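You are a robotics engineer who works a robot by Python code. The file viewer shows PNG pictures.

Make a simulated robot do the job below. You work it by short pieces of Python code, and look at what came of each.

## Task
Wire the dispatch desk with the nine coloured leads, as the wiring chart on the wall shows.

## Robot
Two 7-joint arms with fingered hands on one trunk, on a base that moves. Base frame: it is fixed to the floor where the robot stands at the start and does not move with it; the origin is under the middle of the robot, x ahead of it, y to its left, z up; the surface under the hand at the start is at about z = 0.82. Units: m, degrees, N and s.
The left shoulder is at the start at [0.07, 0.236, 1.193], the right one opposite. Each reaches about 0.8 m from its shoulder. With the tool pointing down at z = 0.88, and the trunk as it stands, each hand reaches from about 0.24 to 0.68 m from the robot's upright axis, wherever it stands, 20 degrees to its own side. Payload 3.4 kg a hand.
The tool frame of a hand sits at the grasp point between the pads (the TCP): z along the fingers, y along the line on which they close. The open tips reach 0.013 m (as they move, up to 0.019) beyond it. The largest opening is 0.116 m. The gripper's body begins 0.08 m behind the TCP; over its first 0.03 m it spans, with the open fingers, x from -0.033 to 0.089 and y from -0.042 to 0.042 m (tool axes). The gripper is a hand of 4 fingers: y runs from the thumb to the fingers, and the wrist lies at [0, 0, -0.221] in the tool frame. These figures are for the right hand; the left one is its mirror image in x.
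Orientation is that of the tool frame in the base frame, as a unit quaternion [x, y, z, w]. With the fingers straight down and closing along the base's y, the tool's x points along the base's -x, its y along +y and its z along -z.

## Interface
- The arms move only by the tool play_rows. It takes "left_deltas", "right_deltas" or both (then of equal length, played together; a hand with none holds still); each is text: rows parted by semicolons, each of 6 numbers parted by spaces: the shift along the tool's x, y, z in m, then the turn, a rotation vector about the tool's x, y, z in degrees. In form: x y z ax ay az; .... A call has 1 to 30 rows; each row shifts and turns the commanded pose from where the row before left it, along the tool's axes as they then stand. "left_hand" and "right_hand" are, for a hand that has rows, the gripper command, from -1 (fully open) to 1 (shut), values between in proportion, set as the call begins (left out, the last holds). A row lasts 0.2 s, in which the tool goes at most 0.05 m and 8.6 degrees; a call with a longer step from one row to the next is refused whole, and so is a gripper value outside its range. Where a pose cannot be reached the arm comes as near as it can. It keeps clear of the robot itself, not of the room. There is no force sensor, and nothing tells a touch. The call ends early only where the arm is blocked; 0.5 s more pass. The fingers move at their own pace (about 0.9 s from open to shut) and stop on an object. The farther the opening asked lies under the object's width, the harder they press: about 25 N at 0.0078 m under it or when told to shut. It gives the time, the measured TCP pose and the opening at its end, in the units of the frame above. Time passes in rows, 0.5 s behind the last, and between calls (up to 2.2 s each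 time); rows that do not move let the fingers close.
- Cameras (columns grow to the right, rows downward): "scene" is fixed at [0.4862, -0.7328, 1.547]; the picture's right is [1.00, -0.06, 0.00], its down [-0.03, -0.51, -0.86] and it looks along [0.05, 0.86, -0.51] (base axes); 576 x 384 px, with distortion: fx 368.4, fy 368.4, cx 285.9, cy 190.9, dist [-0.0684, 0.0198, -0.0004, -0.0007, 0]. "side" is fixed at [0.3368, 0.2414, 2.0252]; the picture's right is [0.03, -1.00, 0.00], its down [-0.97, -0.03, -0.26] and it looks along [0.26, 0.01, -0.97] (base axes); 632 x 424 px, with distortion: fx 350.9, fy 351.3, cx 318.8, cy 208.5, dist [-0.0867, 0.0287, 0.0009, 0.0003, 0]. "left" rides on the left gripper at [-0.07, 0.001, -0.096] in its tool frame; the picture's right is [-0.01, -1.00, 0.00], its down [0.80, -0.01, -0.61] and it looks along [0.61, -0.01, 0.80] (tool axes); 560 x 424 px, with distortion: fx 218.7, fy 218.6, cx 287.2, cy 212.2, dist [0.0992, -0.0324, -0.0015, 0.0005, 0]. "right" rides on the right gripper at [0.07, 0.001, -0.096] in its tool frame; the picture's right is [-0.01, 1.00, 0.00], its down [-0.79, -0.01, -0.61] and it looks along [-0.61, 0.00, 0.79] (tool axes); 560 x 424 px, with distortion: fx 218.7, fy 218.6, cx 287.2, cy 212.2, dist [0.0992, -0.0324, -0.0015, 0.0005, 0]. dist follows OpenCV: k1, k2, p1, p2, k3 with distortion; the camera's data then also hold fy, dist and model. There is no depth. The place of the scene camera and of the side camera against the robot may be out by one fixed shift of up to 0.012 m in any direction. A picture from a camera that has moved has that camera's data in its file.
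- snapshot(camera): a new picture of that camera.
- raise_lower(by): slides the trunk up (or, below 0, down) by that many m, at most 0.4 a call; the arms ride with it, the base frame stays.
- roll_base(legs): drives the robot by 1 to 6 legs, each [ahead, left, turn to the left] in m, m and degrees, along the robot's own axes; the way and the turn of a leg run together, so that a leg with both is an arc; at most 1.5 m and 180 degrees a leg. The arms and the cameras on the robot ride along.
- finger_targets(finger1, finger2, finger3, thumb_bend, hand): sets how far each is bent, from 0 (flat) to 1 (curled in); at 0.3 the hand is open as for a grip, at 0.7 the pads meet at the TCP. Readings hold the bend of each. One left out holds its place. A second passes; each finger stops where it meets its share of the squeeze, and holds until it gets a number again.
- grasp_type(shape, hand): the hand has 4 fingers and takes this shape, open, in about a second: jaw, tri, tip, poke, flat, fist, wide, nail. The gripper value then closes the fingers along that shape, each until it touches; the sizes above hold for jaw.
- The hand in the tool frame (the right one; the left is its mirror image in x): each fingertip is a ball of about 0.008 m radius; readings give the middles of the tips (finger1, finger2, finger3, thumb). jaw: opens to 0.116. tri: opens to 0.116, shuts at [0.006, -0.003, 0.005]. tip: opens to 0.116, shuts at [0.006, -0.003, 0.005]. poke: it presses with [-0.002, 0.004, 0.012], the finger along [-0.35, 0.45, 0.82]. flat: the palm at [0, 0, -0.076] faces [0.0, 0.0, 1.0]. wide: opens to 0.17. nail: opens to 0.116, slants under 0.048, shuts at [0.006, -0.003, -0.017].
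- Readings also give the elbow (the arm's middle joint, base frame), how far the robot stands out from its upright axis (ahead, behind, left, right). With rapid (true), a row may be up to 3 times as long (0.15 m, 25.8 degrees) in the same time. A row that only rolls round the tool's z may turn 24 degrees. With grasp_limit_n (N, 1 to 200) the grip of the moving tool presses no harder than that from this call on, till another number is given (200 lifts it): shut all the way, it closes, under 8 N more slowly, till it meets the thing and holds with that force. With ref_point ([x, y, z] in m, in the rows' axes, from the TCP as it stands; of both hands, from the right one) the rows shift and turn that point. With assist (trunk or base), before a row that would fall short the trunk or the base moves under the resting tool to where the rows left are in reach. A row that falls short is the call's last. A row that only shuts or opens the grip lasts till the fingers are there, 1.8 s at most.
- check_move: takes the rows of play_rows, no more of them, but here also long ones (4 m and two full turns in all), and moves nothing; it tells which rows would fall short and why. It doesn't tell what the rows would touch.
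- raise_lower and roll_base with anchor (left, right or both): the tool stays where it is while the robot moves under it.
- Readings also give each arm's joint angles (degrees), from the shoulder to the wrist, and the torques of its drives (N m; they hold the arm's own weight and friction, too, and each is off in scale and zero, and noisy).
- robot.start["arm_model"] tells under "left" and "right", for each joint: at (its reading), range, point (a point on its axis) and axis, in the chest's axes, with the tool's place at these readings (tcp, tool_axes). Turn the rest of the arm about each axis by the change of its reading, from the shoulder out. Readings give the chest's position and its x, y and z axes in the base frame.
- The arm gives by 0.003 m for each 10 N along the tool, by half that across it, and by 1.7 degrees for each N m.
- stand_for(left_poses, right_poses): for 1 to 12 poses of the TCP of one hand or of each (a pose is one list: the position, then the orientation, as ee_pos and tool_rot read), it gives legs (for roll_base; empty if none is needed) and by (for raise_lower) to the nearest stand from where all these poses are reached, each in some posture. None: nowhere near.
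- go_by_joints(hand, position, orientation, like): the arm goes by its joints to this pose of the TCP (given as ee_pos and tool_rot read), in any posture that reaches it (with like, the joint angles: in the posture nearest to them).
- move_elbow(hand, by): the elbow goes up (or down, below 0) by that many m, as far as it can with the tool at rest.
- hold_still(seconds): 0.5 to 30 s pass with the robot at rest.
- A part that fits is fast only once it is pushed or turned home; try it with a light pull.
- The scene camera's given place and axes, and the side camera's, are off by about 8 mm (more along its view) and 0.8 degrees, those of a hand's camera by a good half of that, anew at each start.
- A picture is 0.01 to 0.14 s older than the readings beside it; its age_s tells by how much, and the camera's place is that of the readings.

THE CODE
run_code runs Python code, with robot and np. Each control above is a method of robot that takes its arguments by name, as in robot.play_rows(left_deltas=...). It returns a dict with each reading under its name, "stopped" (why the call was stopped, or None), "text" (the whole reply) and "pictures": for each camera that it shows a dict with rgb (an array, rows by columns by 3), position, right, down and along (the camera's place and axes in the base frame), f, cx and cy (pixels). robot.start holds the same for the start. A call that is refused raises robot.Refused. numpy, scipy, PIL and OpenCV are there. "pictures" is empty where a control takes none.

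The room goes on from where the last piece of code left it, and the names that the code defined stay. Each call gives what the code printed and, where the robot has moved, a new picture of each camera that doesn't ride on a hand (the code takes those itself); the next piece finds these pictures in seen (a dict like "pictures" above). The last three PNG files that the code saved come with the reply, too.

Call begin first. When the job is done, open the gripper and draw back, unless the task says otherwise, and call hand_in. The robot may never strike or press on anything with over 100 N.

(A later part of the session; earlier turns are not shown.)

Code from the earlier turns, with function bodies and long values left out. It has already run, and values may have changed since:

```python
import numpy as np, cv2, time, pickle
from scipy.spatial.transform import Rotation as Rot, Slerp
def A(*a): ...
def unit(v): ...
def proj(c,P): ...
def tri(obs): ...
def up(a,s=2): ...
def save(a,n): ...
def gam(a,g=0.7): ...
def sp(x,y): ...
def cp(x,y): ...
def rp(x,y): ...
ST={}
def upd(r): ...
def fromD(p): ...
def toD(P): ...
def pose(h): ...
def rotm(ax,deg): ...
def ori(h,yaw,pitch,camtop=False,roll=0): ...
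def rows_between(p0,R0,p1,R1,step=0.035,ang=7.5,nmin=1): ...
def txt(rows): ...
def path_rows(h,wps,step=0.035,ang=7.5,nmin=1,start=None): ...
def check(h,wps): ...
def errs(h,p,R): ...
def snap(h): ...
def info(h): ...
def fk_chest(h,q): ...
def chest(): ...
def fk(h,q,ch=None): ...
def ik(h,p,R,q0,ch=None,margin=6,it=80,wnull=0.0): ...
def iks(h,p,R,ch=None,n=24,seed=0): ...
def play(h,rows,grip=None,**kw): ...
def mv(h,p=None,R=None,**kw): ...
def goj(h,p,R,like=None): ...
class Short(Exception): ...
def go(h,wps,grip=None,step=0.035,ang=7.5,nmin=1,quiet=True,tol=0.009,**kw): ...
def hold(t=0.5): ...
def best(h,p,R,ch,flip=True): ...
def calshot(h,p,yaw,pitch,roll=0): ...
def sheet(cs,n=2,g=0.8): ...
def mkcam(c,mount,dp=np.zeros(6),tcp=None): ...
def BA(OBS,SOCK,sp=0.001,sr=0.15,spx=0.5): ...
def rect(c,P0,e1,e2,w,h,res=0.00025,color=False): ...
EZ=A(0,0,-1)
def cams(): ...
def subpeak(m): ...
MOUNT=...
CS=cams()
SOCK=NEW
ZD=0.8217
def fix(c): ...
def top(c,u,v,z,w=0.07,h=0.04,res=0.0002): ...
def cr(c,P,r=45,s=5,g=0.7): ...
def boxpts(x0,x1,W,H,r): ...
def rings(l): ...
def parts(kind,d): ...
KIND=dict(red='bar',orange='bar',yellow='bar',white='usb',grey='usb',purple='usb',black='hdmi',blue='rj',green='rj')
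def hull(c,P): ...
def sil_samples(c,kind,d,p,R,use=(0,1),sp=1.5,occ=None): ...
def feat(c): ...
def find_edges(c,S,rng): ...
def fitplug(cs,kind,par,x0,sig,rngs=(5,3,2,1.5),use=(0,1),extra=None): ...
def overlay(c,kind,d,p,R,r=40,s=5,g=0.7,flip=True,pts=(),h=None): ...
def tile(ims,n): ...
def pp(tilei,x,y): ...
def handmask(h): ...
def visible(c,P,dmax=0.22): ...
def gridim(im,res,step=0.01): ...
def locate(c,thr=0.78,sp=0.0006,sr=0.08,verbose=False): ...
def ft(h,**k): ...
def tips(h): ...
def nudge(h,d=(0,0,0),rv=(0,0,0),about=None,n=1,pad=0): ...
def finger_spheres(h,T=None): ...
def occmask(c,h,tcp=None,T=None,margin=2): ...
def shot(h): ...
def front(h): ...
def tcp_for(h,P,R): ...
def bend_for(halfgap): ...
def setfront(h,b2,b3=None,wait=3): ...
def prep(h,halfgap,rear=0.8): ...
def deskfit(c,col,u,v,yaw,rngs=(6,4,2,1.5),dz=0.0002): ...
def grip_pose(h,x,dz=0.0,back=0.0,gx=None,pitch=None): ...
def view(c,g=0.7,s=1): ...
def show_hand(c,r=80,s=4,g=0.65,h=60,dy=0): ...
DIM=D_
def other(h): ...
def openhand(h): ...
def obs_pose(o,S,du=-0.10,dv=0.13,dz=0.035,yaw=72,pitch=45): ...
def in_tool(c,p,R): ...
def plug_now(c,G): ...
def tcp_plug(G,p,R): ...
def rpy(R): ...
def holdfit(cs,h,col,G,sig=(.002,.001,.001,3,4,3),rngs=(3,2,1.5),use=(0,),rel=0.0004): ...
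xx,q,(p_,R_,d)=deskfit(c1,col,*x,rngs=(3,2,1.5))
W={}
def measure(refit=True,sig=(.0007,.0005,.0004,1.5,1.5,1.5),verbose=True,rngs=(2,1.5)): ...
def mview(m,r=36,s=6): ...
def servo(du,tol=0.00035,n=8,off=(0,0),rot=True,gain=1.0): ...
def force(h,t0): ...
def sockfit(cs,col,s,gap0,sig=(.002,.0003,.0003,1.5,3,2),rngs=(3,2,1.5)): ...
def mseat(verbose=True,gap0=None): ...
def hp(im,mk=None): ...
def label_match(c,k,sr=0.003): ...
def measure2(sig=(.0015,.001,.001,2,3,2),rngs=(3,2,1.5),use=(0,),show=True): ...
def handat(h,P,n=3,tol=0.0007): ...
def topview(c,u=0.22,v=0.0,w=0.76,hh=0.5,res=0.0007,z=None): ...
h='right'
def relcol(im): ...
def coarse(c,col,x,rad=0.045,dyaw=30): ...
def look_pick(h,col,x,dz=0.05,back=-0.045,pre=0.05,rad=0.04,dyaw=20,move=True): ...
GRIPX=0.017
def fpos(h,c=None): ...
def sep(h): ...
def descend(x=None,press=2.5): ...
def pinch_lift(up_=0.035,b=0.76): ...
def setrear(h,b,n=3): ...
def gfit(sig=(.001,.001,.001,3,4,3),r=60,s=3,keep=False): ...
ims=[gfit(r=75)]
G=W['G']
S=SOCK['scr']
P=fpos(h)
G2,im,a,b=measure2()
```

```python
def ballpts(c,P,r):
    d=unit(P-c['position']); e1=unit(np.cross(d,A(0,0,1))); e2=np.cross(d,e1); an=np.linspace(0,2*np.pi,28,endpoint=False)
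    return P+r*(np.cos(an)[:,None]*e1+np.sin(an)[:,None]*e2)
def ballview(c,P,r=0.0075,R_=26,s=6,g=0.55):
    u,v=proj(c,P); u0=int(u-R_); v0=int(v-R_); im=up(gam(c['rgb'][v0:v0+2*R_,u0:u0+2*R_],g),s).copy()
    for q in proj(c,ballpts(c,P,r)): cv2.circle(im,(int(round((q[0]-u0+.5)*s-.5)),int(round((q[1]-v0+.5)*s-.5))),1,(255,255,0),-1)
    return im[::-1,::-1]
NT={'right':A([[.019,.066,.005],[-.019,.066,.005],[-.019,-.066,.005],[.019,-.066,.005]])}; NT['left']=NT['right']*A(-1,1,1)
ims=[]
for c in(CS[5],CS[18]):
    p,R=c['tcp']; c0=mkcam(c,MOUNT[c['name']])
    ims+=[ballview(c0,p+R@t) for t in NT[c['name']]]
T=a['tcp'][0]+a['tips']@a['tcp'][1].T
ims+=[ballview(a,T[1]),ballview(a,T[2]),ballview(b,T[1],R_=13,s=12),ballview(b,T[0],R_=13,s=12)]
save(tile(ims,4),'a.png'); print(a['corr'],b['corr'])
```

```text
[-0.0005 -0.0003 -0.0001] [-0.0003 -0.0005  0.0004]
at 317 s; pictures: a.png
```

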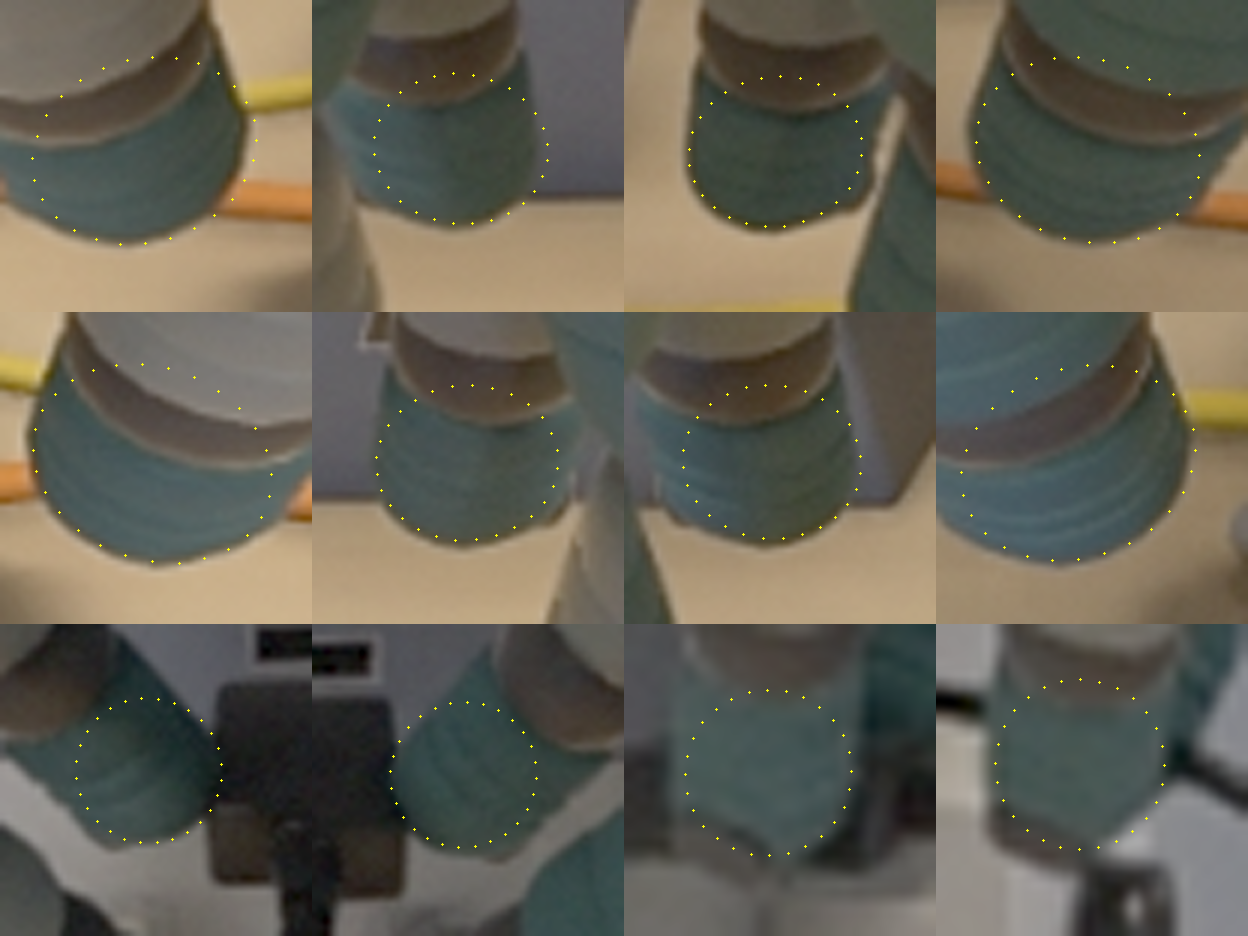

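```python
lib=r'''
def shiftG(G,dx=0,dy=0,dz=0,pitch=0,yaw=0):
    pin=G[0]-G[1][:,0]*GRIPX+G[1]@A(dx,dy,dz); R=G[1]@rotm('z',yaw)@rotm('y',pitch); return pin+R[:,0]*GRIPX,R
def edge_score(cs,kind,P):
    s=0;n=0
    for c,(p,R,d) in zip(cs,P):
        S_,_=sil_samples(c,kind,d,p,R,(0,),occ=c.get('occ'))
        if len(S_)<3: continue
        t,w=find_edges(c,S_,1.5); s+=(w*np.exp(-0.5*(t/0.5)**2)).sum(); n+=len(S_)
    return s/max(n,1)
def multifit(cs,G,starts,sig=(.0015,.001,.0015,2,3,2),rngs=(3,2,1.5),verbose=False):
    h,col=W['h'],W['col']; out=[]
    for st in starts:
        G1,q,P=holdfit(cs,h,col,shiftG(G,**st),sig=sig,rngs=rngs); sc=edge_score(cs,KIND[col],P); out.append((sc,G1,q,P))
        if verbose: print(st,round(sc,2),(((cs[0]['tips'][1:3].mean(0)-G1[0])@G1[1])*1e3).round(1),rpy(P[0][1]),q['good'],q['n'])
    return max(out,key=lambda o:o[0])
'''
open('lib15.py','w').write(lib); exec(lib)
t=time.time()
sc,G3,q,P=multifit([a,b],W['G'],[dict(dx=dx,dz=dz,pitch=pt) for dx in(0,0.003) for dz in(0,-0.003) for pt in(0,5)],verbose=True); print(time.time()-t)
print(P[0][0]-S)
save(np.hstack([overlay(a,'hdmi',d,*P[0][:2],r=40,s=6,pts=[S],g=0.55),overlay(b,'hdmi',d,*P[1][:2],r=30,s=8,g=0.55,pts=[S])]),'a.png')
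```

```text
{'dx': 0, 'dz': 0, 'pitch': 0} 0.61 [-14.9  -0.8   1.1] [ 0.1 -5.3  0.5] 31 50
{'dx': 0, 'dz': 0, 'pitch': 5} 0.69 [-15.1  -0.7   2.2] [-0.5  2.  -0.5] 38 49
{'dx': 0, 'dz': -0.003, 'pitch': 0} 0.77 [-18.9  -0.5   4.8] [-0.2 -0.5 -0.9] 45 57
{'dx': 0, 'dz': -0.003, 'pitch': 5} 0.46 [-19.   -0.6   5. ] [ 0.2  3.4 -0.4] 26 58
{'dx': 0.003, 'dz': 0, 'pitch': 0} 0.49 [-18.9  -0.3   2.1] [ 1.4 -0.5 -0.1] 25 47
{'dx': 0.003, 'dz': 0, 'pitch': 5} 0.48 [-19.   -0.3   1.6] [1.1 1.5 0.1] 23 47
{'dx': 0.003, 'dz': -0.003, 'pitch': 0} 0.82 [-19.4  -0.2   5.2] [ 0.1 -0.7 -0.7] 51 56
{'dx': 0.003, 'dz': -0.003, 'pitch': 5} 0.79 [-19.3  -0.2   5. ] [ 0.2 -0.2 -0.5] 47 55
7.368724822998047
[-0.0154  0.0016 -0.0019]
at 317 s; pictures: a.png
```

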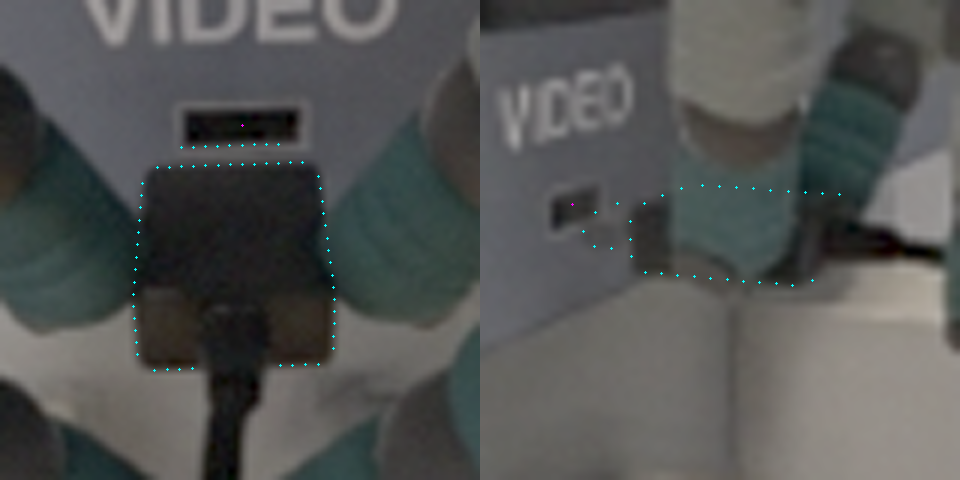

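```python
lib=r'''
def measure(refit=True,sig=(.0003,.0005,.0003,1.0,1.5,1.0),verbose=True,rngs=(1.5,1.5)):
    h,col=W['h'],W['col']; c=locate(shot(h)); G=W['G']; q={}
    if refit: G,q,_=holdfit([c],h,col,G,sig=sig,rngs=rngs)
    p,R=plug_now(c,G); Ln=DIM[KIND[col]][3]; S=SOCK[W['s']]
    m=dict(c=c,G=G,p=p,R=R,tip=p+R[:,0]*Ln-S,gap=S[0]-p[0],q=q); W['m']=m
    if verbose: print('tip',(m['tip']*1e3).round(1),'gap %.1f'%(m['gap']*1e3),'ypr',rpy(R),'dG',q.get('dx'),'%s/%s'%(q.get('good'),q.get('n')),len(c['labels']),('F '+str(force(h,W['t0']).round(1))+' sep %.1f'%(sep(h)*1e3)) if W.get('t0') is not None else '')
    return m
def servo(du=-0.002,tol=0.00045,n=8,off=(0,0),refit=False):
    W['t0']=None; log=[]
    for i in range(n):
        m=measure(refit=refit,verbose=False); e=A(du,off[0],off[1])-m['tip']; R=m['R']; log.append((m['tip']*1e3).round(1).tolist())
        rv=-np.degrees(Rot.from_matrix(R).as_rotvec())
        if KIND[W['col']]=='bar': rv=np.degrees(np.cross(R[:,0],A(1,0,0)))
        if np.abs(e[1:]).max()<tol and abs(e[0])<0.0012 and np.abs(rv).max()<1.5: break
        if np.abs(rv).max()<1.0: rv=np.zeros(3)
        if np.abs(e[1:]).max()>0.002 and e[0]>0.003: e[0]-=0.002
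        nudge(W['h'],e*(0.92 if np.abs(e).max()>0.002 else 0.7),rv,about=m['tip']+SOCK[W['s']],pad=1,n=int(np.linalg.norm(e)/0.008)+1)
    print('servo',log); return measure()
def push(fmax=8,n=7,step=0.0017):
    h=W['h']; W['t0']=A(ST[h+'_joint torques']); ims=[]; s0=sep(h)
    for i in range(n):
        nudge(h,(step,0,0),pad=1); m=measure(sig=(.001,.0005,.0004,1.5,2,1.5),rngs=(2.5,1.5)); ims.append(mview(m,s=4))
        if force(h,W['t0'])[0]>fmax or sep(h)<s0-0.0025 or abs(rpy(m['R'])[1])>7 or m['gap']<0.0003: break
    return tile(ims,4) if len(ims)>4 else np.hstack(ims)
'''
open('lib16.py','w').write(lib); exec(lib)
W['G']=G3
m=servo()
save(push(fmax=10),'a.png')
```

```text
servo [[-6.4, 1.7, -1.7], [-2.7, 0.1, -0.4]]
tip [-2.7  0.  -0.6] gap 11.7 ypr [ 0.2 -0.4 -0.6] dG [-0.  -0.  -0.1  0.1  0.3  0. ] 33/36 4 
tip [-1.3 -0.3 -1.5] gap 10.3 ypr [0.1 0.1 0. ] dG [ 0.1 -0.  -0.1  0.7  0.8 -0.1] 36/36 4 F [ 0.2 -0.  -0.5] sep 32.5
tip [ 0.3  0.3 -0.2] gap 8.7 ypr [-0.2 -1.5  0.2] dG [ 0.4  0.1  0.1  0.8 -0.8 -0.4] 33/34 4 F [ 0.2 -0.4 -0.4] sep 32.0
tip [0.3 0.1 0.4] gap 8.7 ypr [-0.3 -1.2  0.8] dG [-0.6  0.2 -0.2  1.5 -0.4 -0.4] 32/35 4 F [ 3.2 -0.3 -0.9] sep 30.3
tip [ 1.1 -0.2  0.4] gap 7.9 ypr [-0.7 -1.3  0.7] dG [-0.6 -0.  -0.2  1.4 -0.5 -0.9] 33/35 4 F [ 4.8 -0.1 -1. ] sep 30.3
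tip [ 2.3 -0.   0.6] gap 6.7 ypr [-0.2 -0.1  0.8] dG [-1.2 -0.2 -0.4  1.5  0.6 -0.4] 32/34 4 F [ 5.9 -0.8  0.4] sep 30.3
tip [ 4.7 -0.   0.4] gap 4.3 ypr [ 0.5 -0.4 -1. ] dG [-1.  -0.2 -0.3 -0.3  0.2  0.3] 30/36 4 F [ 7.1 -0.1 -1.2] sep 30.3
tip [ 5.5 -0.3  0.3] gap 3.5 ypr [ 0.2  0.6 -1. ] dG [-1.1 -0.3 -0.3 -0.3  1.4  0. ] 21/34 4 F [ 7.  -0.3 -1.2] sep 30.3
at 323 s; pictures: scene, side, a.png
```

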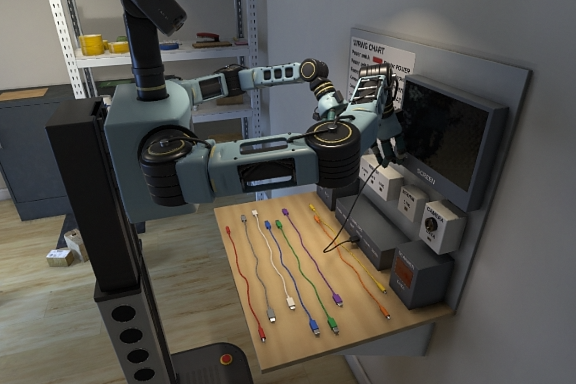

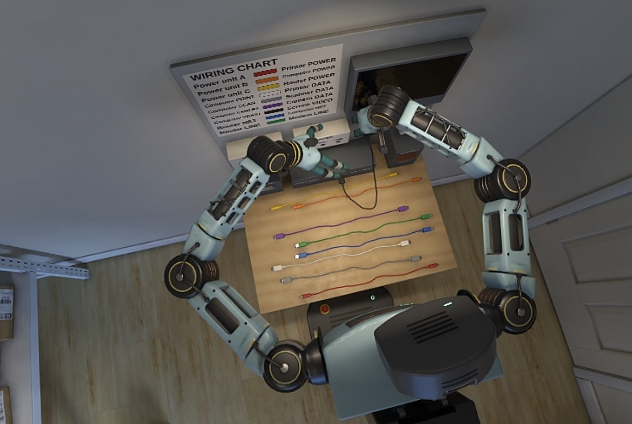

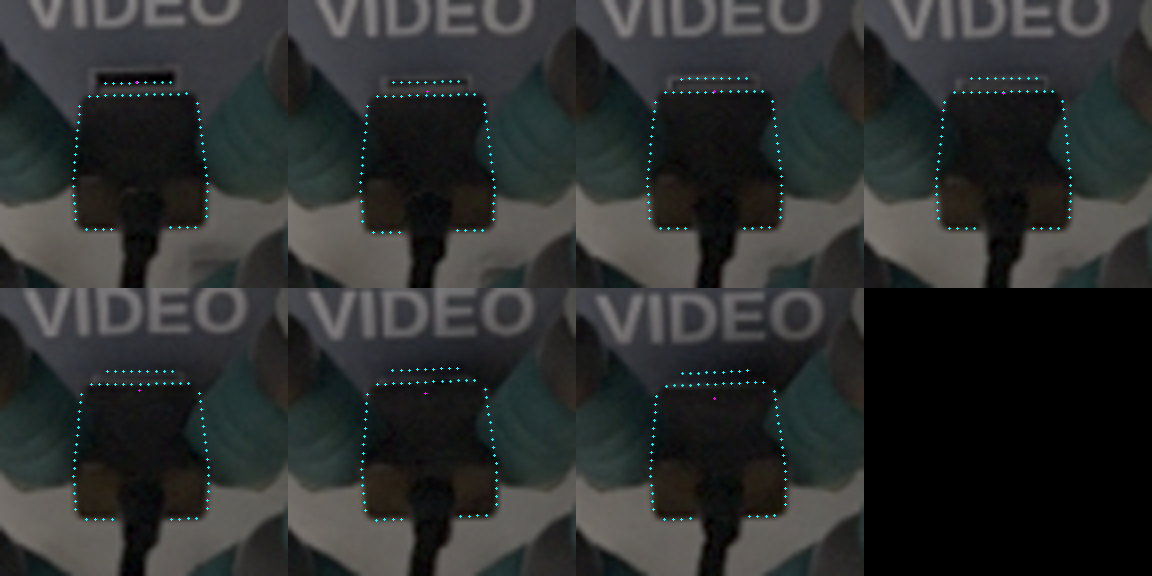

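```python
ims=[]; t0=W['t0']
for i in range(4):
    nudge(h,(0.0017,0,0),pad=1); m=measure(sig=(.001,.0005,.0004,1.5,2,1.5),rngs=(2.5,1.5)); ims.append(mview(m,s=4))
    if force(h,t0)[0]>12 or sep(h)<0.028: break
W['G']=m['G']
G2,im,a,b=measure2(sig=(.001,.0005,.0005,2,2,2)); save(np.hstack(ims),'a.png'); save(im,'b.png')
```

```text
tip [9.6 0.6 0.9] gap -0.6 ypr [ 0.3 -0.2 -0.7] dG [-0.4 -0.1 -0.1 -0.1  0.5  0.1] 14/32 4 F [ 4.2 -0.4  0.8] sep 29.4
tip [9.8 0.4 1.7] gap -0.8 ypr [ 0.5 -0.9 -0.8] dG [-0.2 -0.1 -0.  -0.1 -0.2  0.3] 15/32 4 F [ 5.1 -0.6 -0.5] sep 29.4
tip [11.2  0.4  1.9] gap -2.2 ypr [ 0.5 -2.1 -0.6] dG [-1.6 -0.1 -0.3  0.1 -1.6  0.3] 19/37 4 F [ 5.4 -0.8  0. ] sep 30.7
tip [15.   0.5  0.8] gap -6.0 ypr [ 0.3 -0.7 -0.8] dG [-0.1 -0.1 -0.  -0.2  0.   0.2] 17/34 4 F [ 2.6 -0.3 -0.6] sep 30.7
2view tip [14.7  0.7  0.1] [ 0.7  1.  -0.9] {'n': 53, 'good': 18, 'med': 0.27, 'dx': array([-0.2,  0. ,  0.1, -0.1,  1.6,  0.4, -0. , -0. ,  0.1])} tips in plug [-18.4  14.3   4.8 -18.5 -16.4   3.4] ['mline', 'rline', 'rnet', 'scr'] ['rline', 'rnet']
at 328 s; pictures: scene, side, a.png, b.png
```

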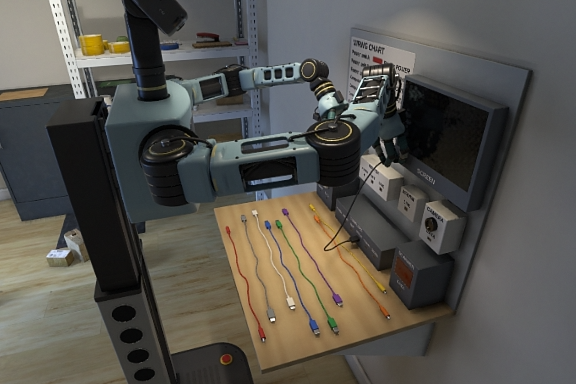

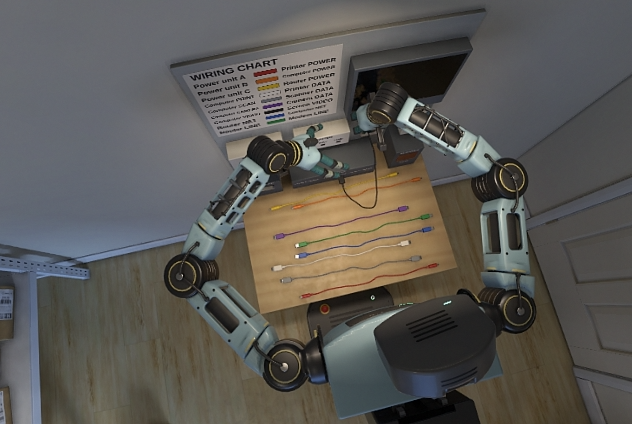

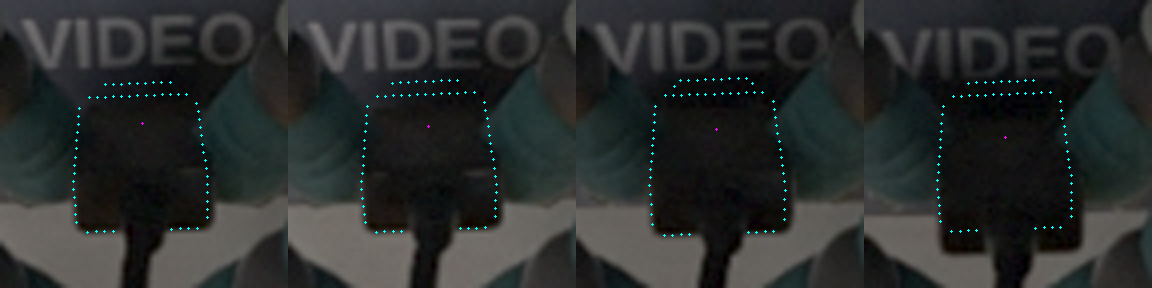

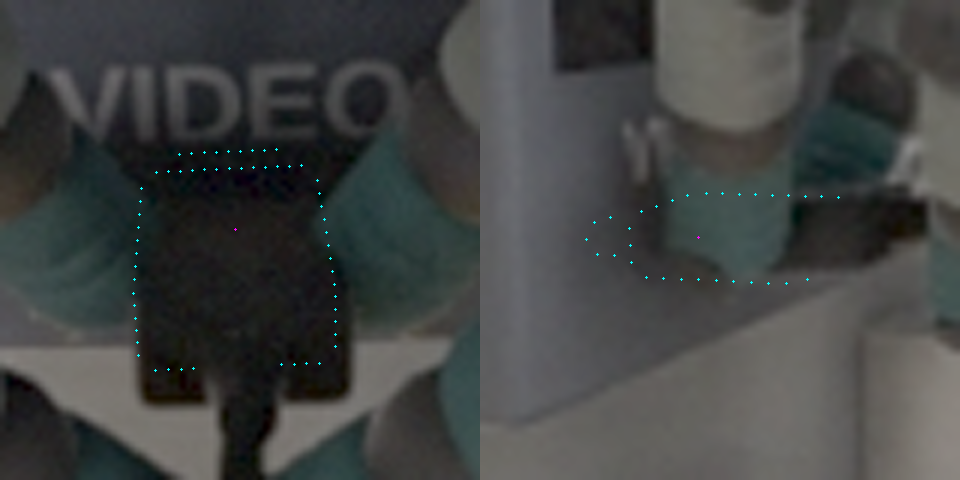

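```python
lib=r'''
def handat(h,P,n=3,tol=0.0008):
    for i in range(n):
        c=locate(shot(h)); e=A(P)-fpos(h,c)
        if np.abs(e).max()<tol: break
        nudge(h,e*(1 if np.abs(e).max()>0.002 else 0.75),n=int(np.linalg.norm(e)/0.006)+1,pad=1)
    return c
def openboth(h,bf,br=0.62,n=3):
    for i in range(n):
        ft(h,finger2=bf,finger3=bf,finger1=br,thumb_bend=br); B=A(ST[h+'_bend'])
        if np.abs(B-A(br,bf,bf,br)).max()<0.015: break
def release(back=0.001):
    h=W['h']; d=DIM[KIND[W['col']]]
    if back: nudge(h,(-back,0,0),pad=1)
    openboth(h,bend_for(d[1]/2+0.004))
BEH=dict(hdmi=0.675,usb=0.683,rj=0.686,bar=0.69)
def seat(gap=0.001,fmax=13,off=(0,0),n=10):
    h=W['h']; kind=KIND[W['col']]; d=DIM[kind]; S=SOCK[W['s']]; W['gap']=gap
    handat(h,S+A(-d[0]-gap-0.0115,off[0],off[1]))
    setfront(h,BEH[kind]); W['t0']=A(ST[h+'_joint torques']); log=[]
    for i in range(n):
        nudge(h,(0.002,0,0),pad=1); c=locate(shot(h)); F=force(h,W['t0']); u=(fpos(h,c)-S)[0]; log.append((round(u*1e3,1),round(F[0],1),round(sep(h)*1e3,1)))
        if F[0]>fmax or u>-d[0]+0.001: break
    print('seat (tips u, F, sep)',[tuple(float(x) for x in l) for l in log]); im=show_hand(c,50,4,h=50)
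    nudge(h,(-0.010,0,0),n=3); setfront(h,bend_for(d[1]/2+0.004))
    return im
def inspect(lift=(-0.012,0,0.035)):
    h=W['h']; col=W['col']; kind=KIND[col]; d=DIM[kind]; S=SOCK[W['s']]
    nudge(h,lift,n=4); hold(); a=locate(shot(h)); b=locate(shot(other(h))); b['occ']=b['occ']|occmask(b,h,a['tcp'],a['tips'],margin=0)
    cs=[c for c in(a,b) if (S-c['position'])@c['along']>0.05 and np.linalg.norm(S-c['position'])<0.33 and unit(S-c['position'])@c['along']>0.7]
    best=None
    for g0 in(0,0.002):
        x,q,P=sockfit(cs,col,W['s'],g0,sig=(.002,.0003,.0003,1.5,3,2),rngs=(2,1.5,1.5)); sc=edge_score(cs,kind,[P]*len(cs))
        if best is None or sc>best[0]: best=(sc,x,q,P)
    sc,x,q,P=best; print('inspect gap %.1f'%(x[0]*1e3),'ypr',rpy(P[1]),q,round(sc,2))
    return np.hstack([overlay(a,kind,d,*P[:2],r=50,s=4,g=0.6)]+([overlay(b,kind,d,*P[:2],r=25,s=8,g=0.6)] if len(cs)>1 else []))
'''
open('lib17.py','w').write(lib); exec(lib)
release(0.002)
im1=seat(); im2=inspect(); save(np.hstack([im1,im2]),'a.png')
```

```text
seat (tips u, F, sep) [(-38.4, 2.8, 25.3), (-36.8, 4.2, 27.1), (-35.7, 6.8, 26.3), (-35.3, 10.1, 27.0), (-34.1, 11.0, 26.3), (-32.8, 15.8, 29.0)]
inspect gap 2.2 ypr [-0.6 -7.  -0.9] {'n': 92, 'good': 33, 'med': 0.31} 0.33
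at 349 s; pictures: scene, side, a.png
```

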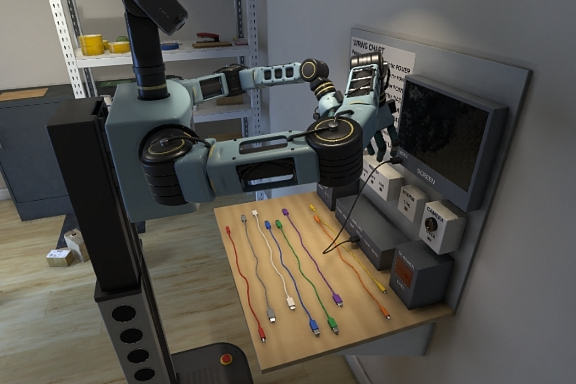

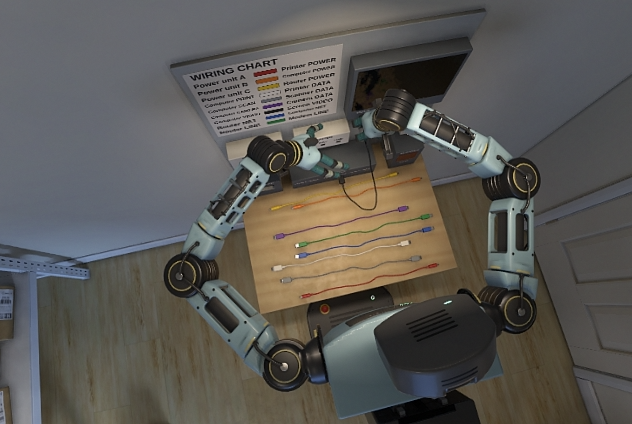

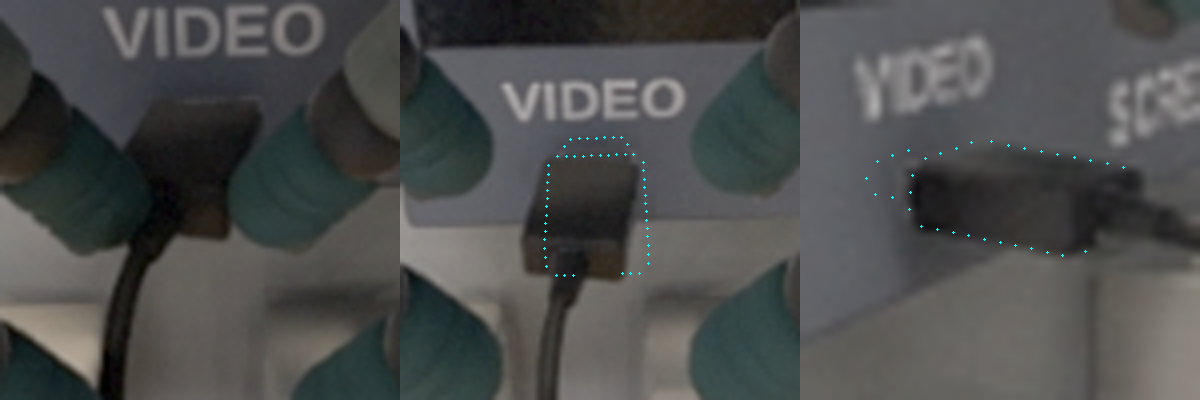

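```python
lib=r'''
def sockfit(cs,col,s,gap0,sig=(.002,.0003,.0003,1.5,3,2),rngs=(3,2,1.5),yaw0=0,pitch0=0):
    kind=KIND[col]; d=DIM[kind]; S=SOCK[s]
    def par(x):
        Q=rotm('z',x[5])@rotm('y',x[4])@rotm('x',x[3]); return S+A(0,x[1],x[2])-Q[:,0]*x[0],Q,d
    x,q=fitplug(cs,kind,par,A(gap0,0,0,0,pitch0,yaw0),A(sig),rngs=rngs,use=(0,))
    return x,q,par(x)
def coarse_sock(cs,col,s,gaps=(0,.0015,.003,.0045,.006),yaws=range(-12,13,2),pitches=range(-14,5,2),top=3):
    kind=KIND[col]; d=DIM[kind]; S=SOCK[s]; sets=[]
    for c in cs:
        sm,_=sil_samples(c,kind,d,S,np.eye(3),(0,),occ=None); ps=parts(kind,d)[0]
        X=ps[sm[:,1].astype(int)]*(1-sm[:,3:4])+ps[sm[:,2].astype(int)]*sm[:,3:4]; f=cv2.GaussianBlur(feat(c),(0,0),0.6); sets.append((c,X,sm[:,6:8],f))
    out=[]
    for g in gaps:
        for yw in yaws:
            for pt in pitches:
                Q=rotm('z',yw)@rotm('y',pt); p=S-Q[:,0]*g; sc=0
                for c,X,N,f in sets:
                    uv=proj(c,p+X@Q.T); ok=~c['occ'][np.clip(uv[:,1].astype(int),0,423),np.clip(uv[:,0].astype(int),0,559)]
                    a1=(uv+0.8*N).astype(np.float32)[None]; a2=(uv-0.8*N).astype(np.float32)[None]
                    dd=np.linalg.norm(cv2.remap(f,a1[...,0],a1[...,1],cv2.INTER_LINEAR)[0]-cv2.remap(f,a2[...,0],a2[...,1],cv2.INTER_LINEAR)[0],axis=1)
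                    sc+=(np.sqrt(dd)*ok).sum()/max(ok.sum(),10)
                out.append((sc,g,yw,pt))
    return sorted(out,reverse=True)[:top]
def look_sock(both=True,r=50):
    h=W['h']; col=W['col']; kind=KIND[col]; d=DIM[kind]; S=SOCK[W['s']]
    a=locate(shot(h)); cs=[a]
    if both:
        b=locate(shot(other(h))); b['occ']=b['occ']|occmask(b,h,a['tcp'],a['tips'],margin=0)
        if np.linalg.norm(S-b['position'])<0.33 and unit(S-b['position'])@b['along']>0.7: cs.append(b)
    best=None
    for sc,g0,yw,pt in coarse_sock(cs,col,W['s']):
        x,q,P=sockfit(cs,col,W['s'],g0,rngs=(2,1.5,1.5),yaw0=yw,pitch0=pt); sc=edge_score(cs,kind,[P]*len(cs))
        if best is None or sc>best[0]: best=(sc,x,q,P)
    sc,x,q,P=best; print('in socket: gap %.1f'%(x[0]*1e3),'ypr',rpy(P[1]),q,round(sc,2)); W['sp']=P; W['gap']=x[0]
    return np.hstack([overlay(a,kind,d,*P[:2],r=50,s=4,g=0.6)]+([overlay(cs[1],kind,d,*P[:2],r=25,s=8,g=0.6)] if len(cs)>1 else []))
def inspect(lift=(-0.012,0,0.035)):
    nudge(W['h'],lift,n=4); hold(); return look_sock()
'''
open('lib18.py','w').write(lib); exec(lib)
t=time.time(); save(look_sock(),'a.png'); print(time.time()-t)
```

```text
in socket: gap 4.1 ypr [-9.5 -5.6 -0.1] {'n': 91, 'good': 66, 'med': 0.22} 0.68
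6.890681028366089
at 349 s; pictures: a.png
```

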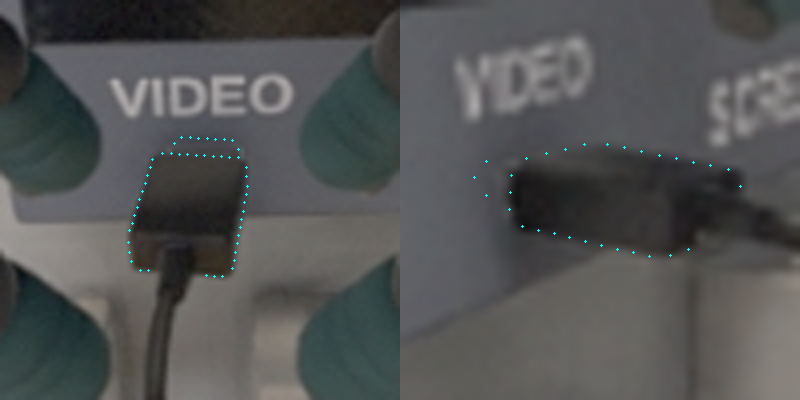

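```python
lib=r'''
def grab_relief(behind=0.008):
    h=W['h']; d=DIM[KIND[W['col']]]; p,R,_=W['sp']; S=SOCK[W['s']]
    P=p-R[:,0]*(d[0]+behind)
    c=locate(shot(h))
    if fpos(h,c)[2]-P[2]>0.012: handat(h,P+A(-0.001,0,0.008),n=1)
    handat(h,P)
    ft(h,finger2=0.73,finger3=0.73); hold(); c=locate(shot(h)); T=(c['tcp'][0]+c['tips']@c['tcp'][1].T)[1:3]-S
    print('relief: tipmid',(T.mean(0)*1e3).round(1),'sep %.1f'%(sep(h)*1e3)); ims=[show_hand(c,50,3,h=50)]
    for i in range(3):
        e=-T.mean(0); e[0]=0
        if np.abs(e).max()<0.0009: break
        nudge(h,e*0.9+A(0.0005,0,0),n=2,pad=1); c=locate(shot(h)); T=(c['tcp'][0]+c['tips']@c['tcp'][1].T)[1:3]-S
    print('centred: tipmid',(T.mean(0)*1e3).round(1),'sep %.1f'%(sep(h)*1e3)); ims.append(show_hand(c,50,3,h=50))
    return ims
def press(fmax=14,n=9,step=0.0018,t0=None):
    h=W['h']; d=DIM[KIND[W['col']]]; S=SOCK[W['s']]; W['t0']=A(ST[h+'_joint torques']) if t0 is None else t0; e=np.zeros(3); ims=[]
    for i in range(n):
        nudge(h,(step,e[1],e[2]),pad=1); c=locate(shot(h)); F=force(h,W['t0']); T=(c['tcp'][0]+c['tips']@c['tcp'][1].T)[1:3].mean(0)-S
        e=-0.4*T*(np.abs(T)>0.001); print('  press tipmid',(T*1e3).round(1),'F',F.round(1),'sep %.1f'%(sep(h)*1e3)); ims.append(show_hand(c,50,3,h=50))
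        if F[0]>fmax or T[0]>-d[0]+0.001 or np.abs(T[1:]).max()>0.0035: break
    return ims
'''
open('lib19.py','w').write(lib); exec(lib)
ims=grab_relief(); ims+=press()
save(tile(ims,5),'a.png')
```

```text
relief: tipmid [-39.8   7.   -3.1] sep 18.4
centred: tipmid [-40.   -0.2   0.2] sep 18.4
  press tipmid [-39.5  -0.4   0.2] F [ 3.9 -0.2 -1.3] sep 18.4
  press tipmid [-38.7  -0.2   1.8] F [ 6.   0.4 -0.9] sep 18.4
  press tipmid [-38.2  -0.1   1.3] F [ 8.9 -0.3 -2. ] sep 18.4
  press tipmid [-34.8  -1.    0. ] F [ 5.   0.1 -0.9] sep 18.4
  press tipmid [-34.   -0.2   0.4] F [ 8.5 -0.2 -0.7] sep 18.4
  press tipmid [-33.8  -0.    0.1] F [12.8 -0.5 -1.7] sep 18.4
  press tipmid [-33.    0.1   0.1] F [14.5  0.5 -1.1] sep 18.4
at 360 s; pictures: scene, side, a.png
```

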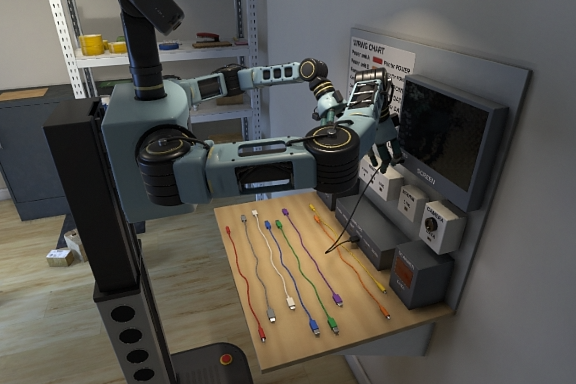

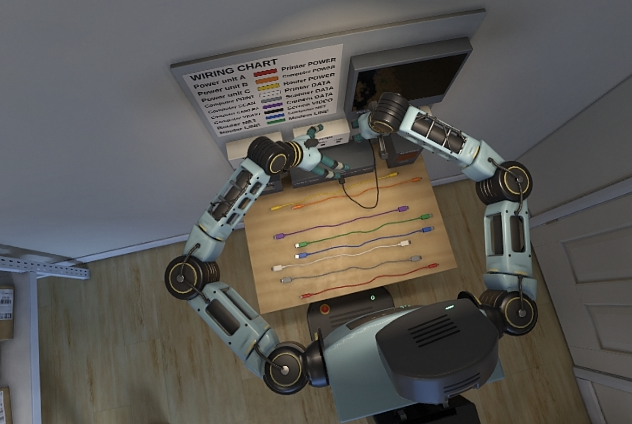

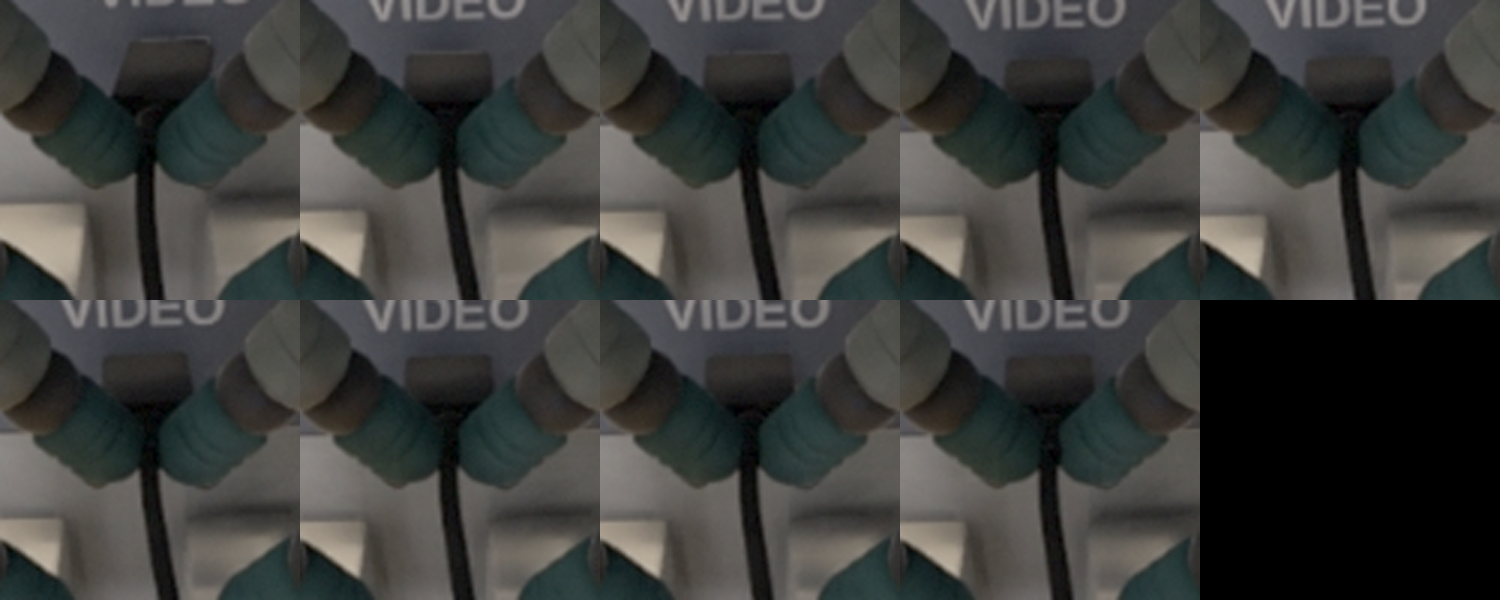

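```python
lib=r'''
def tipmid(c): return (c['tcp'][0]+c['tips']@c['tcp'][1].T)[1:3].mean(0)-SOCK[W['s']]
def unload(target=0.5,n=8):
    h=W['h']
    for i in range(n):
        F=force(h,W['t0'])[0]
        if F<target+1.0: break
        nudge(h,(-min(0.003,max(0.001,(F-target)*0.00035)),0,0),pad=1)
    return force(h,W['t0'])[0]
def pulltest(fp=-3.0):
    h=W['h']; unload(); u0=tipmid(locate(shot(h)))[0]; F=unload(fp-1); u1=tipmid(locate(shot(h)))[0]
    print('pull: u %.1f -> %.1f at F %.1f'%(u0*1e3,u1*1e3,F))
    for i in range(6):
        nudge(h,(0.0018,0,0),pad=1); F=force(h,W['t0'])[0]
        if F>9: break
    print('pressed again: u %.1f F %.1f'%(tipmid(locate(shot(h)))[0]*1e3,F))
def letgo():
    h=W['h']; d=DIM[KIND[W['col']]]; unload(1.5); openboth(h,bend_for(d[1]/2+0.004))
'''
open('lib20.py','w').write(lib); exec(lib)
pulltest(); letgo(); save(inspect((-0.004,0,0.035)),'a.png')
```

```text
pull: u -34.0 -> -34.9 at F -4.3
pressed again: u -33.0 F 11.9
in socket: gap 0.1 ypr [ 0.1 -0.7 -1.1] {'n': 92, 'good': 85, 'med': 0.2} 0.83
at 370 s; pictures: scene, side, a.png
```

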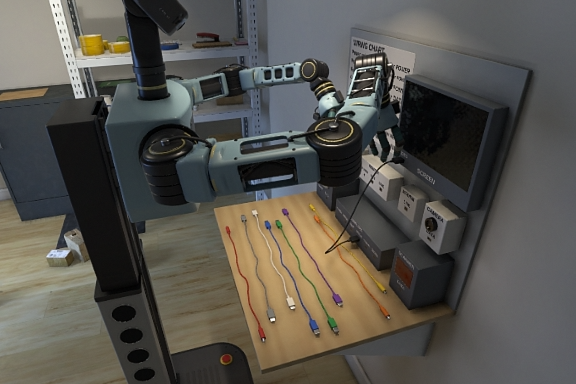

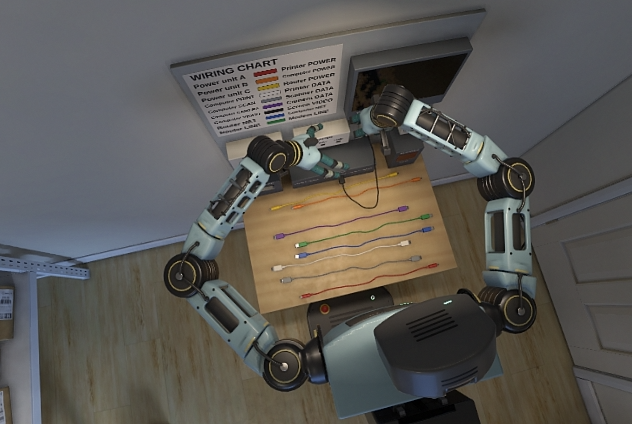

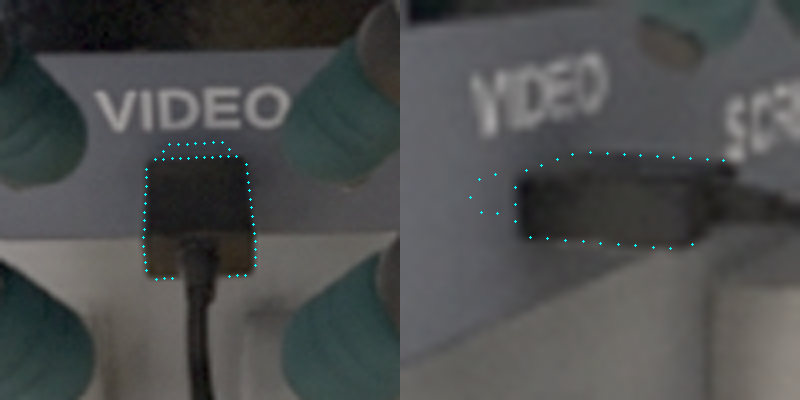

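```python
lib=r'''
PARK={'left':(A(0.2,0.27,1.08),ori('left',-10,15)),'right':(A(0.2,-0.27,1.08),ori('right',10,15))}
def park(h,via=()):
    go(h,list(via)+[PARK[h]])
def rearpinch():
    h=W['h']; setrear(h,0.63); setrear(h,0.715,2)
def sideview(z=None):
    c=snap('side'); c['occ']=np.zeros(c['rgb'].shape[:2],bool); return c
'''
open('lib21.py','w').write(lib); exec(lib)
go('left',[(pose('left')[0]+A(-0.03,0.08,0),None),PARK['left']])
p,R=pose(h); go(h,[(p+A(-0.01,0,0.02),None),(p+A(-0.08,-0.13,0.0),None),PARK[h]])
col='purple'; prep(h,DIM['usb'][1]/2+0.004)
save(look_pick(h,col,A(0.2457,-0.2272,-90)),'a.png')
```

```text
coarse 0.71 [  0.2447  -0.2247 -90.    ] plug [  0.2451  -0.227  -89.7314] {'n': 88, 'good': 54, 'med': 0.34}
at 387 s; pictures: scene, side, a.png
```

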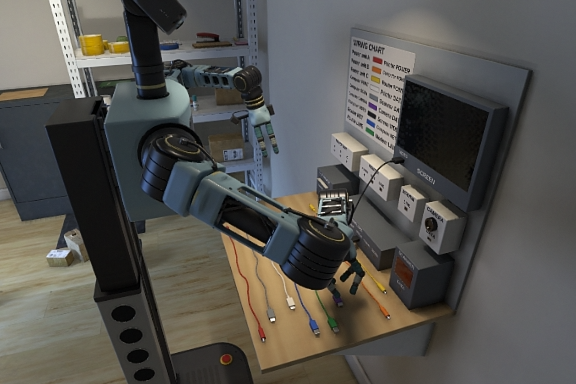

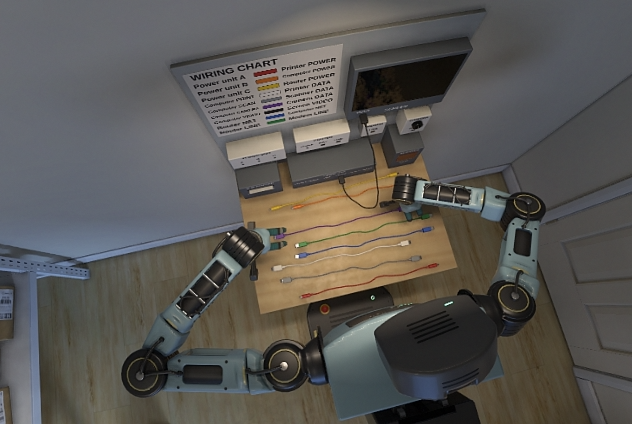

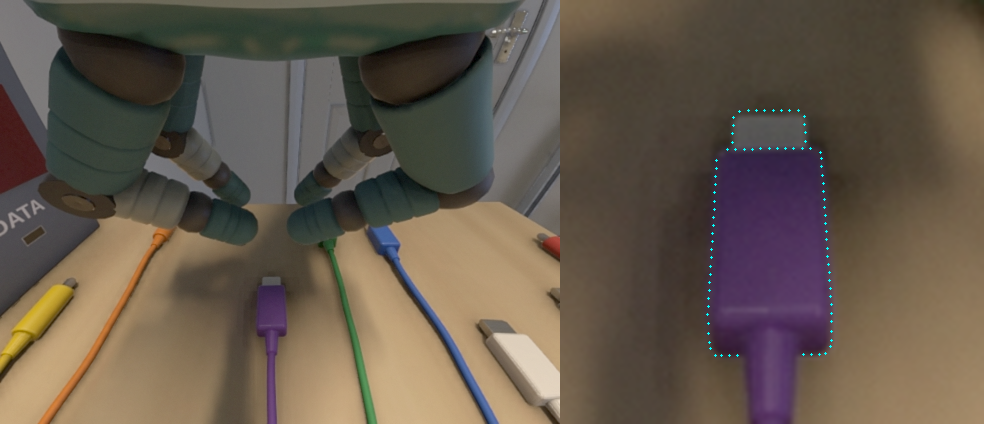

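```python
DIM['usb']=A(.027,.016,.008,.009,.012,.0045)
src=open('lib14.py').read().replace("or z<0.0072","or z<0.0055").replace("for i in range(5):","for i in range(7):"); open('lib14.py','w').write(src); exec(src)
descend(press=5)
im=pinch_lift(0.035)
save(im,'a.png'); print(tips(h))
```

```text
down: tip height 8.0 F [ 0.6 -1.2 -5.6] lat 0.7 {'n': 55, 'good': 41, 'med': 0.13}
sep 28.3 -> 28.5 desk [  0.2432  -0.2251 -97.1758  -0.0001] lifted [-99.2  -1.2   1.3] {'n': 37, 'good': 17, 'med': 0.38, 'dx': array([-0.2, -0.1, -0.2,  1.3, -1.4, -2. ])} tips in plug [-19.8   9.    7.  -13.4 -18.6   3.7]
[[ 0.0194  0.0146 -0.0167]
 [-0.0184  0.0103  0.0004]
 [-0.0189 -0.0179  0.0047]
 [ 0.0196 -0.0139 -0.0159]]
at 396 s; pictures: scene, side, a.png
```

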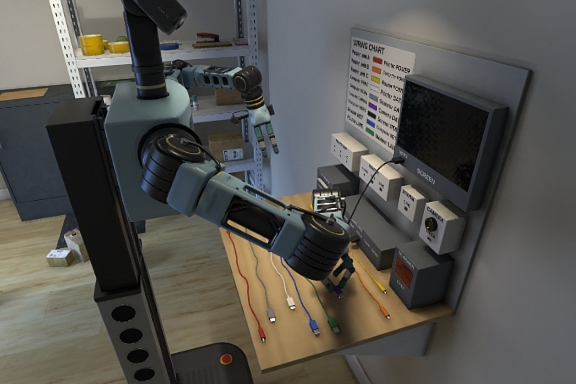

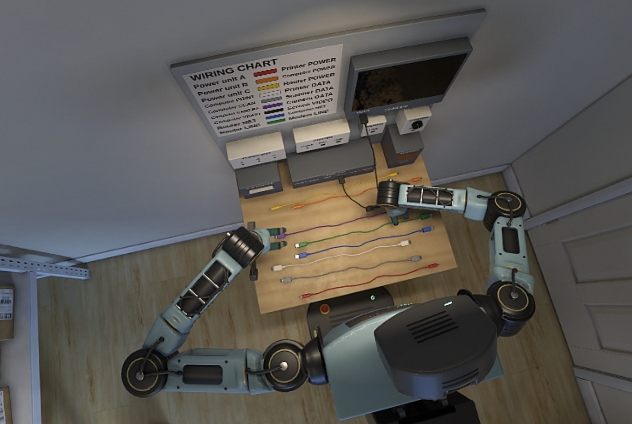

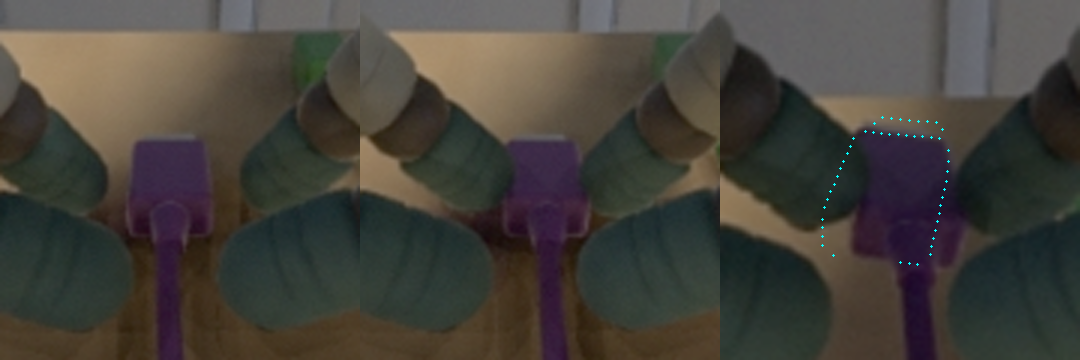

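```python
nudge(h,(0,0,-0.030),n=6)
t0=A(ST[h+'_joint torques'])
for i in range(5):
    nudge(h,(0,0,-0.001)); F=force(h,t0)
    if F[2]<-1.8: break
print(F,fpos(h)[2]-ZD)
setfront(h,bend_for(0.008+0.004))
nudge(h,(0,0,0.02),n=3)
look_pick(h,col,A(0.2457,-0.2272,-90),pre=0)
x=W['x']; 
p,R=grip_pose(h,x,dz=0.02); mv(h,p,R,step=0.02)
p,R=grip_pose(h,x,dz=0.0035); mv(h,p,R,step=0.006); hold(); t0=A(ST[h+'_joint torques'])
for i in range(8):
    nudge(h,(0,0,-0.0007),pad=1); F=force(h,t0); c=shot(h); print((fpos(h,c)[2]-ZD)*1e3,F.round(1),tips(h)[1:3].ravel())
    if F[2]<-1.8 and fpos(h,c)[2]-ZD<0.0095: break
save(show_hand(c),'a.png')
```

```text
[ 0.4722 -1.4219 -2.0452] 0.00973952995684868
coarse 0.72 [  0.2437  -0.2262 -90.    ] plug [  0.2449  -0.2281 -86.61  ] {'n': 87, 'good': 45, 'med': 0.47}
12.88220600035983 [ 0.1 -0.  -1.3] [-0.0193  0.0199  0.0039 -0.0192 -0.0197  0.0053]
12.95942998638122 [-0.1 -0.3 -1. ] [-0.0193  0.0199  0.0039 -0.0192 -0.0197  0.0053]
10.287186291258132 [ 0.1 -0.3 -0.9] [-0.0193  0.0199  0.0039 -0.0192 -0.0197  0.0053]
9.421126952316005 [ 0.4 -0.6 -1.6] [-0.0193  0.0199  0.0039 -0.0192 -0.0197  0.0053]
9.42230796836807 [-0.2 -0.2 -0.1] [-0.0193  0.0199  0.0039 -0.0192 -0.0197  0.0053]
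8.265701865178944 [ 0.3 -0.7 -2.1] [-0.0193  0.0199  0.0039 -0.0192 -0.0197  0.0053]
at 408 s; pictures: scene, side, a.png
```

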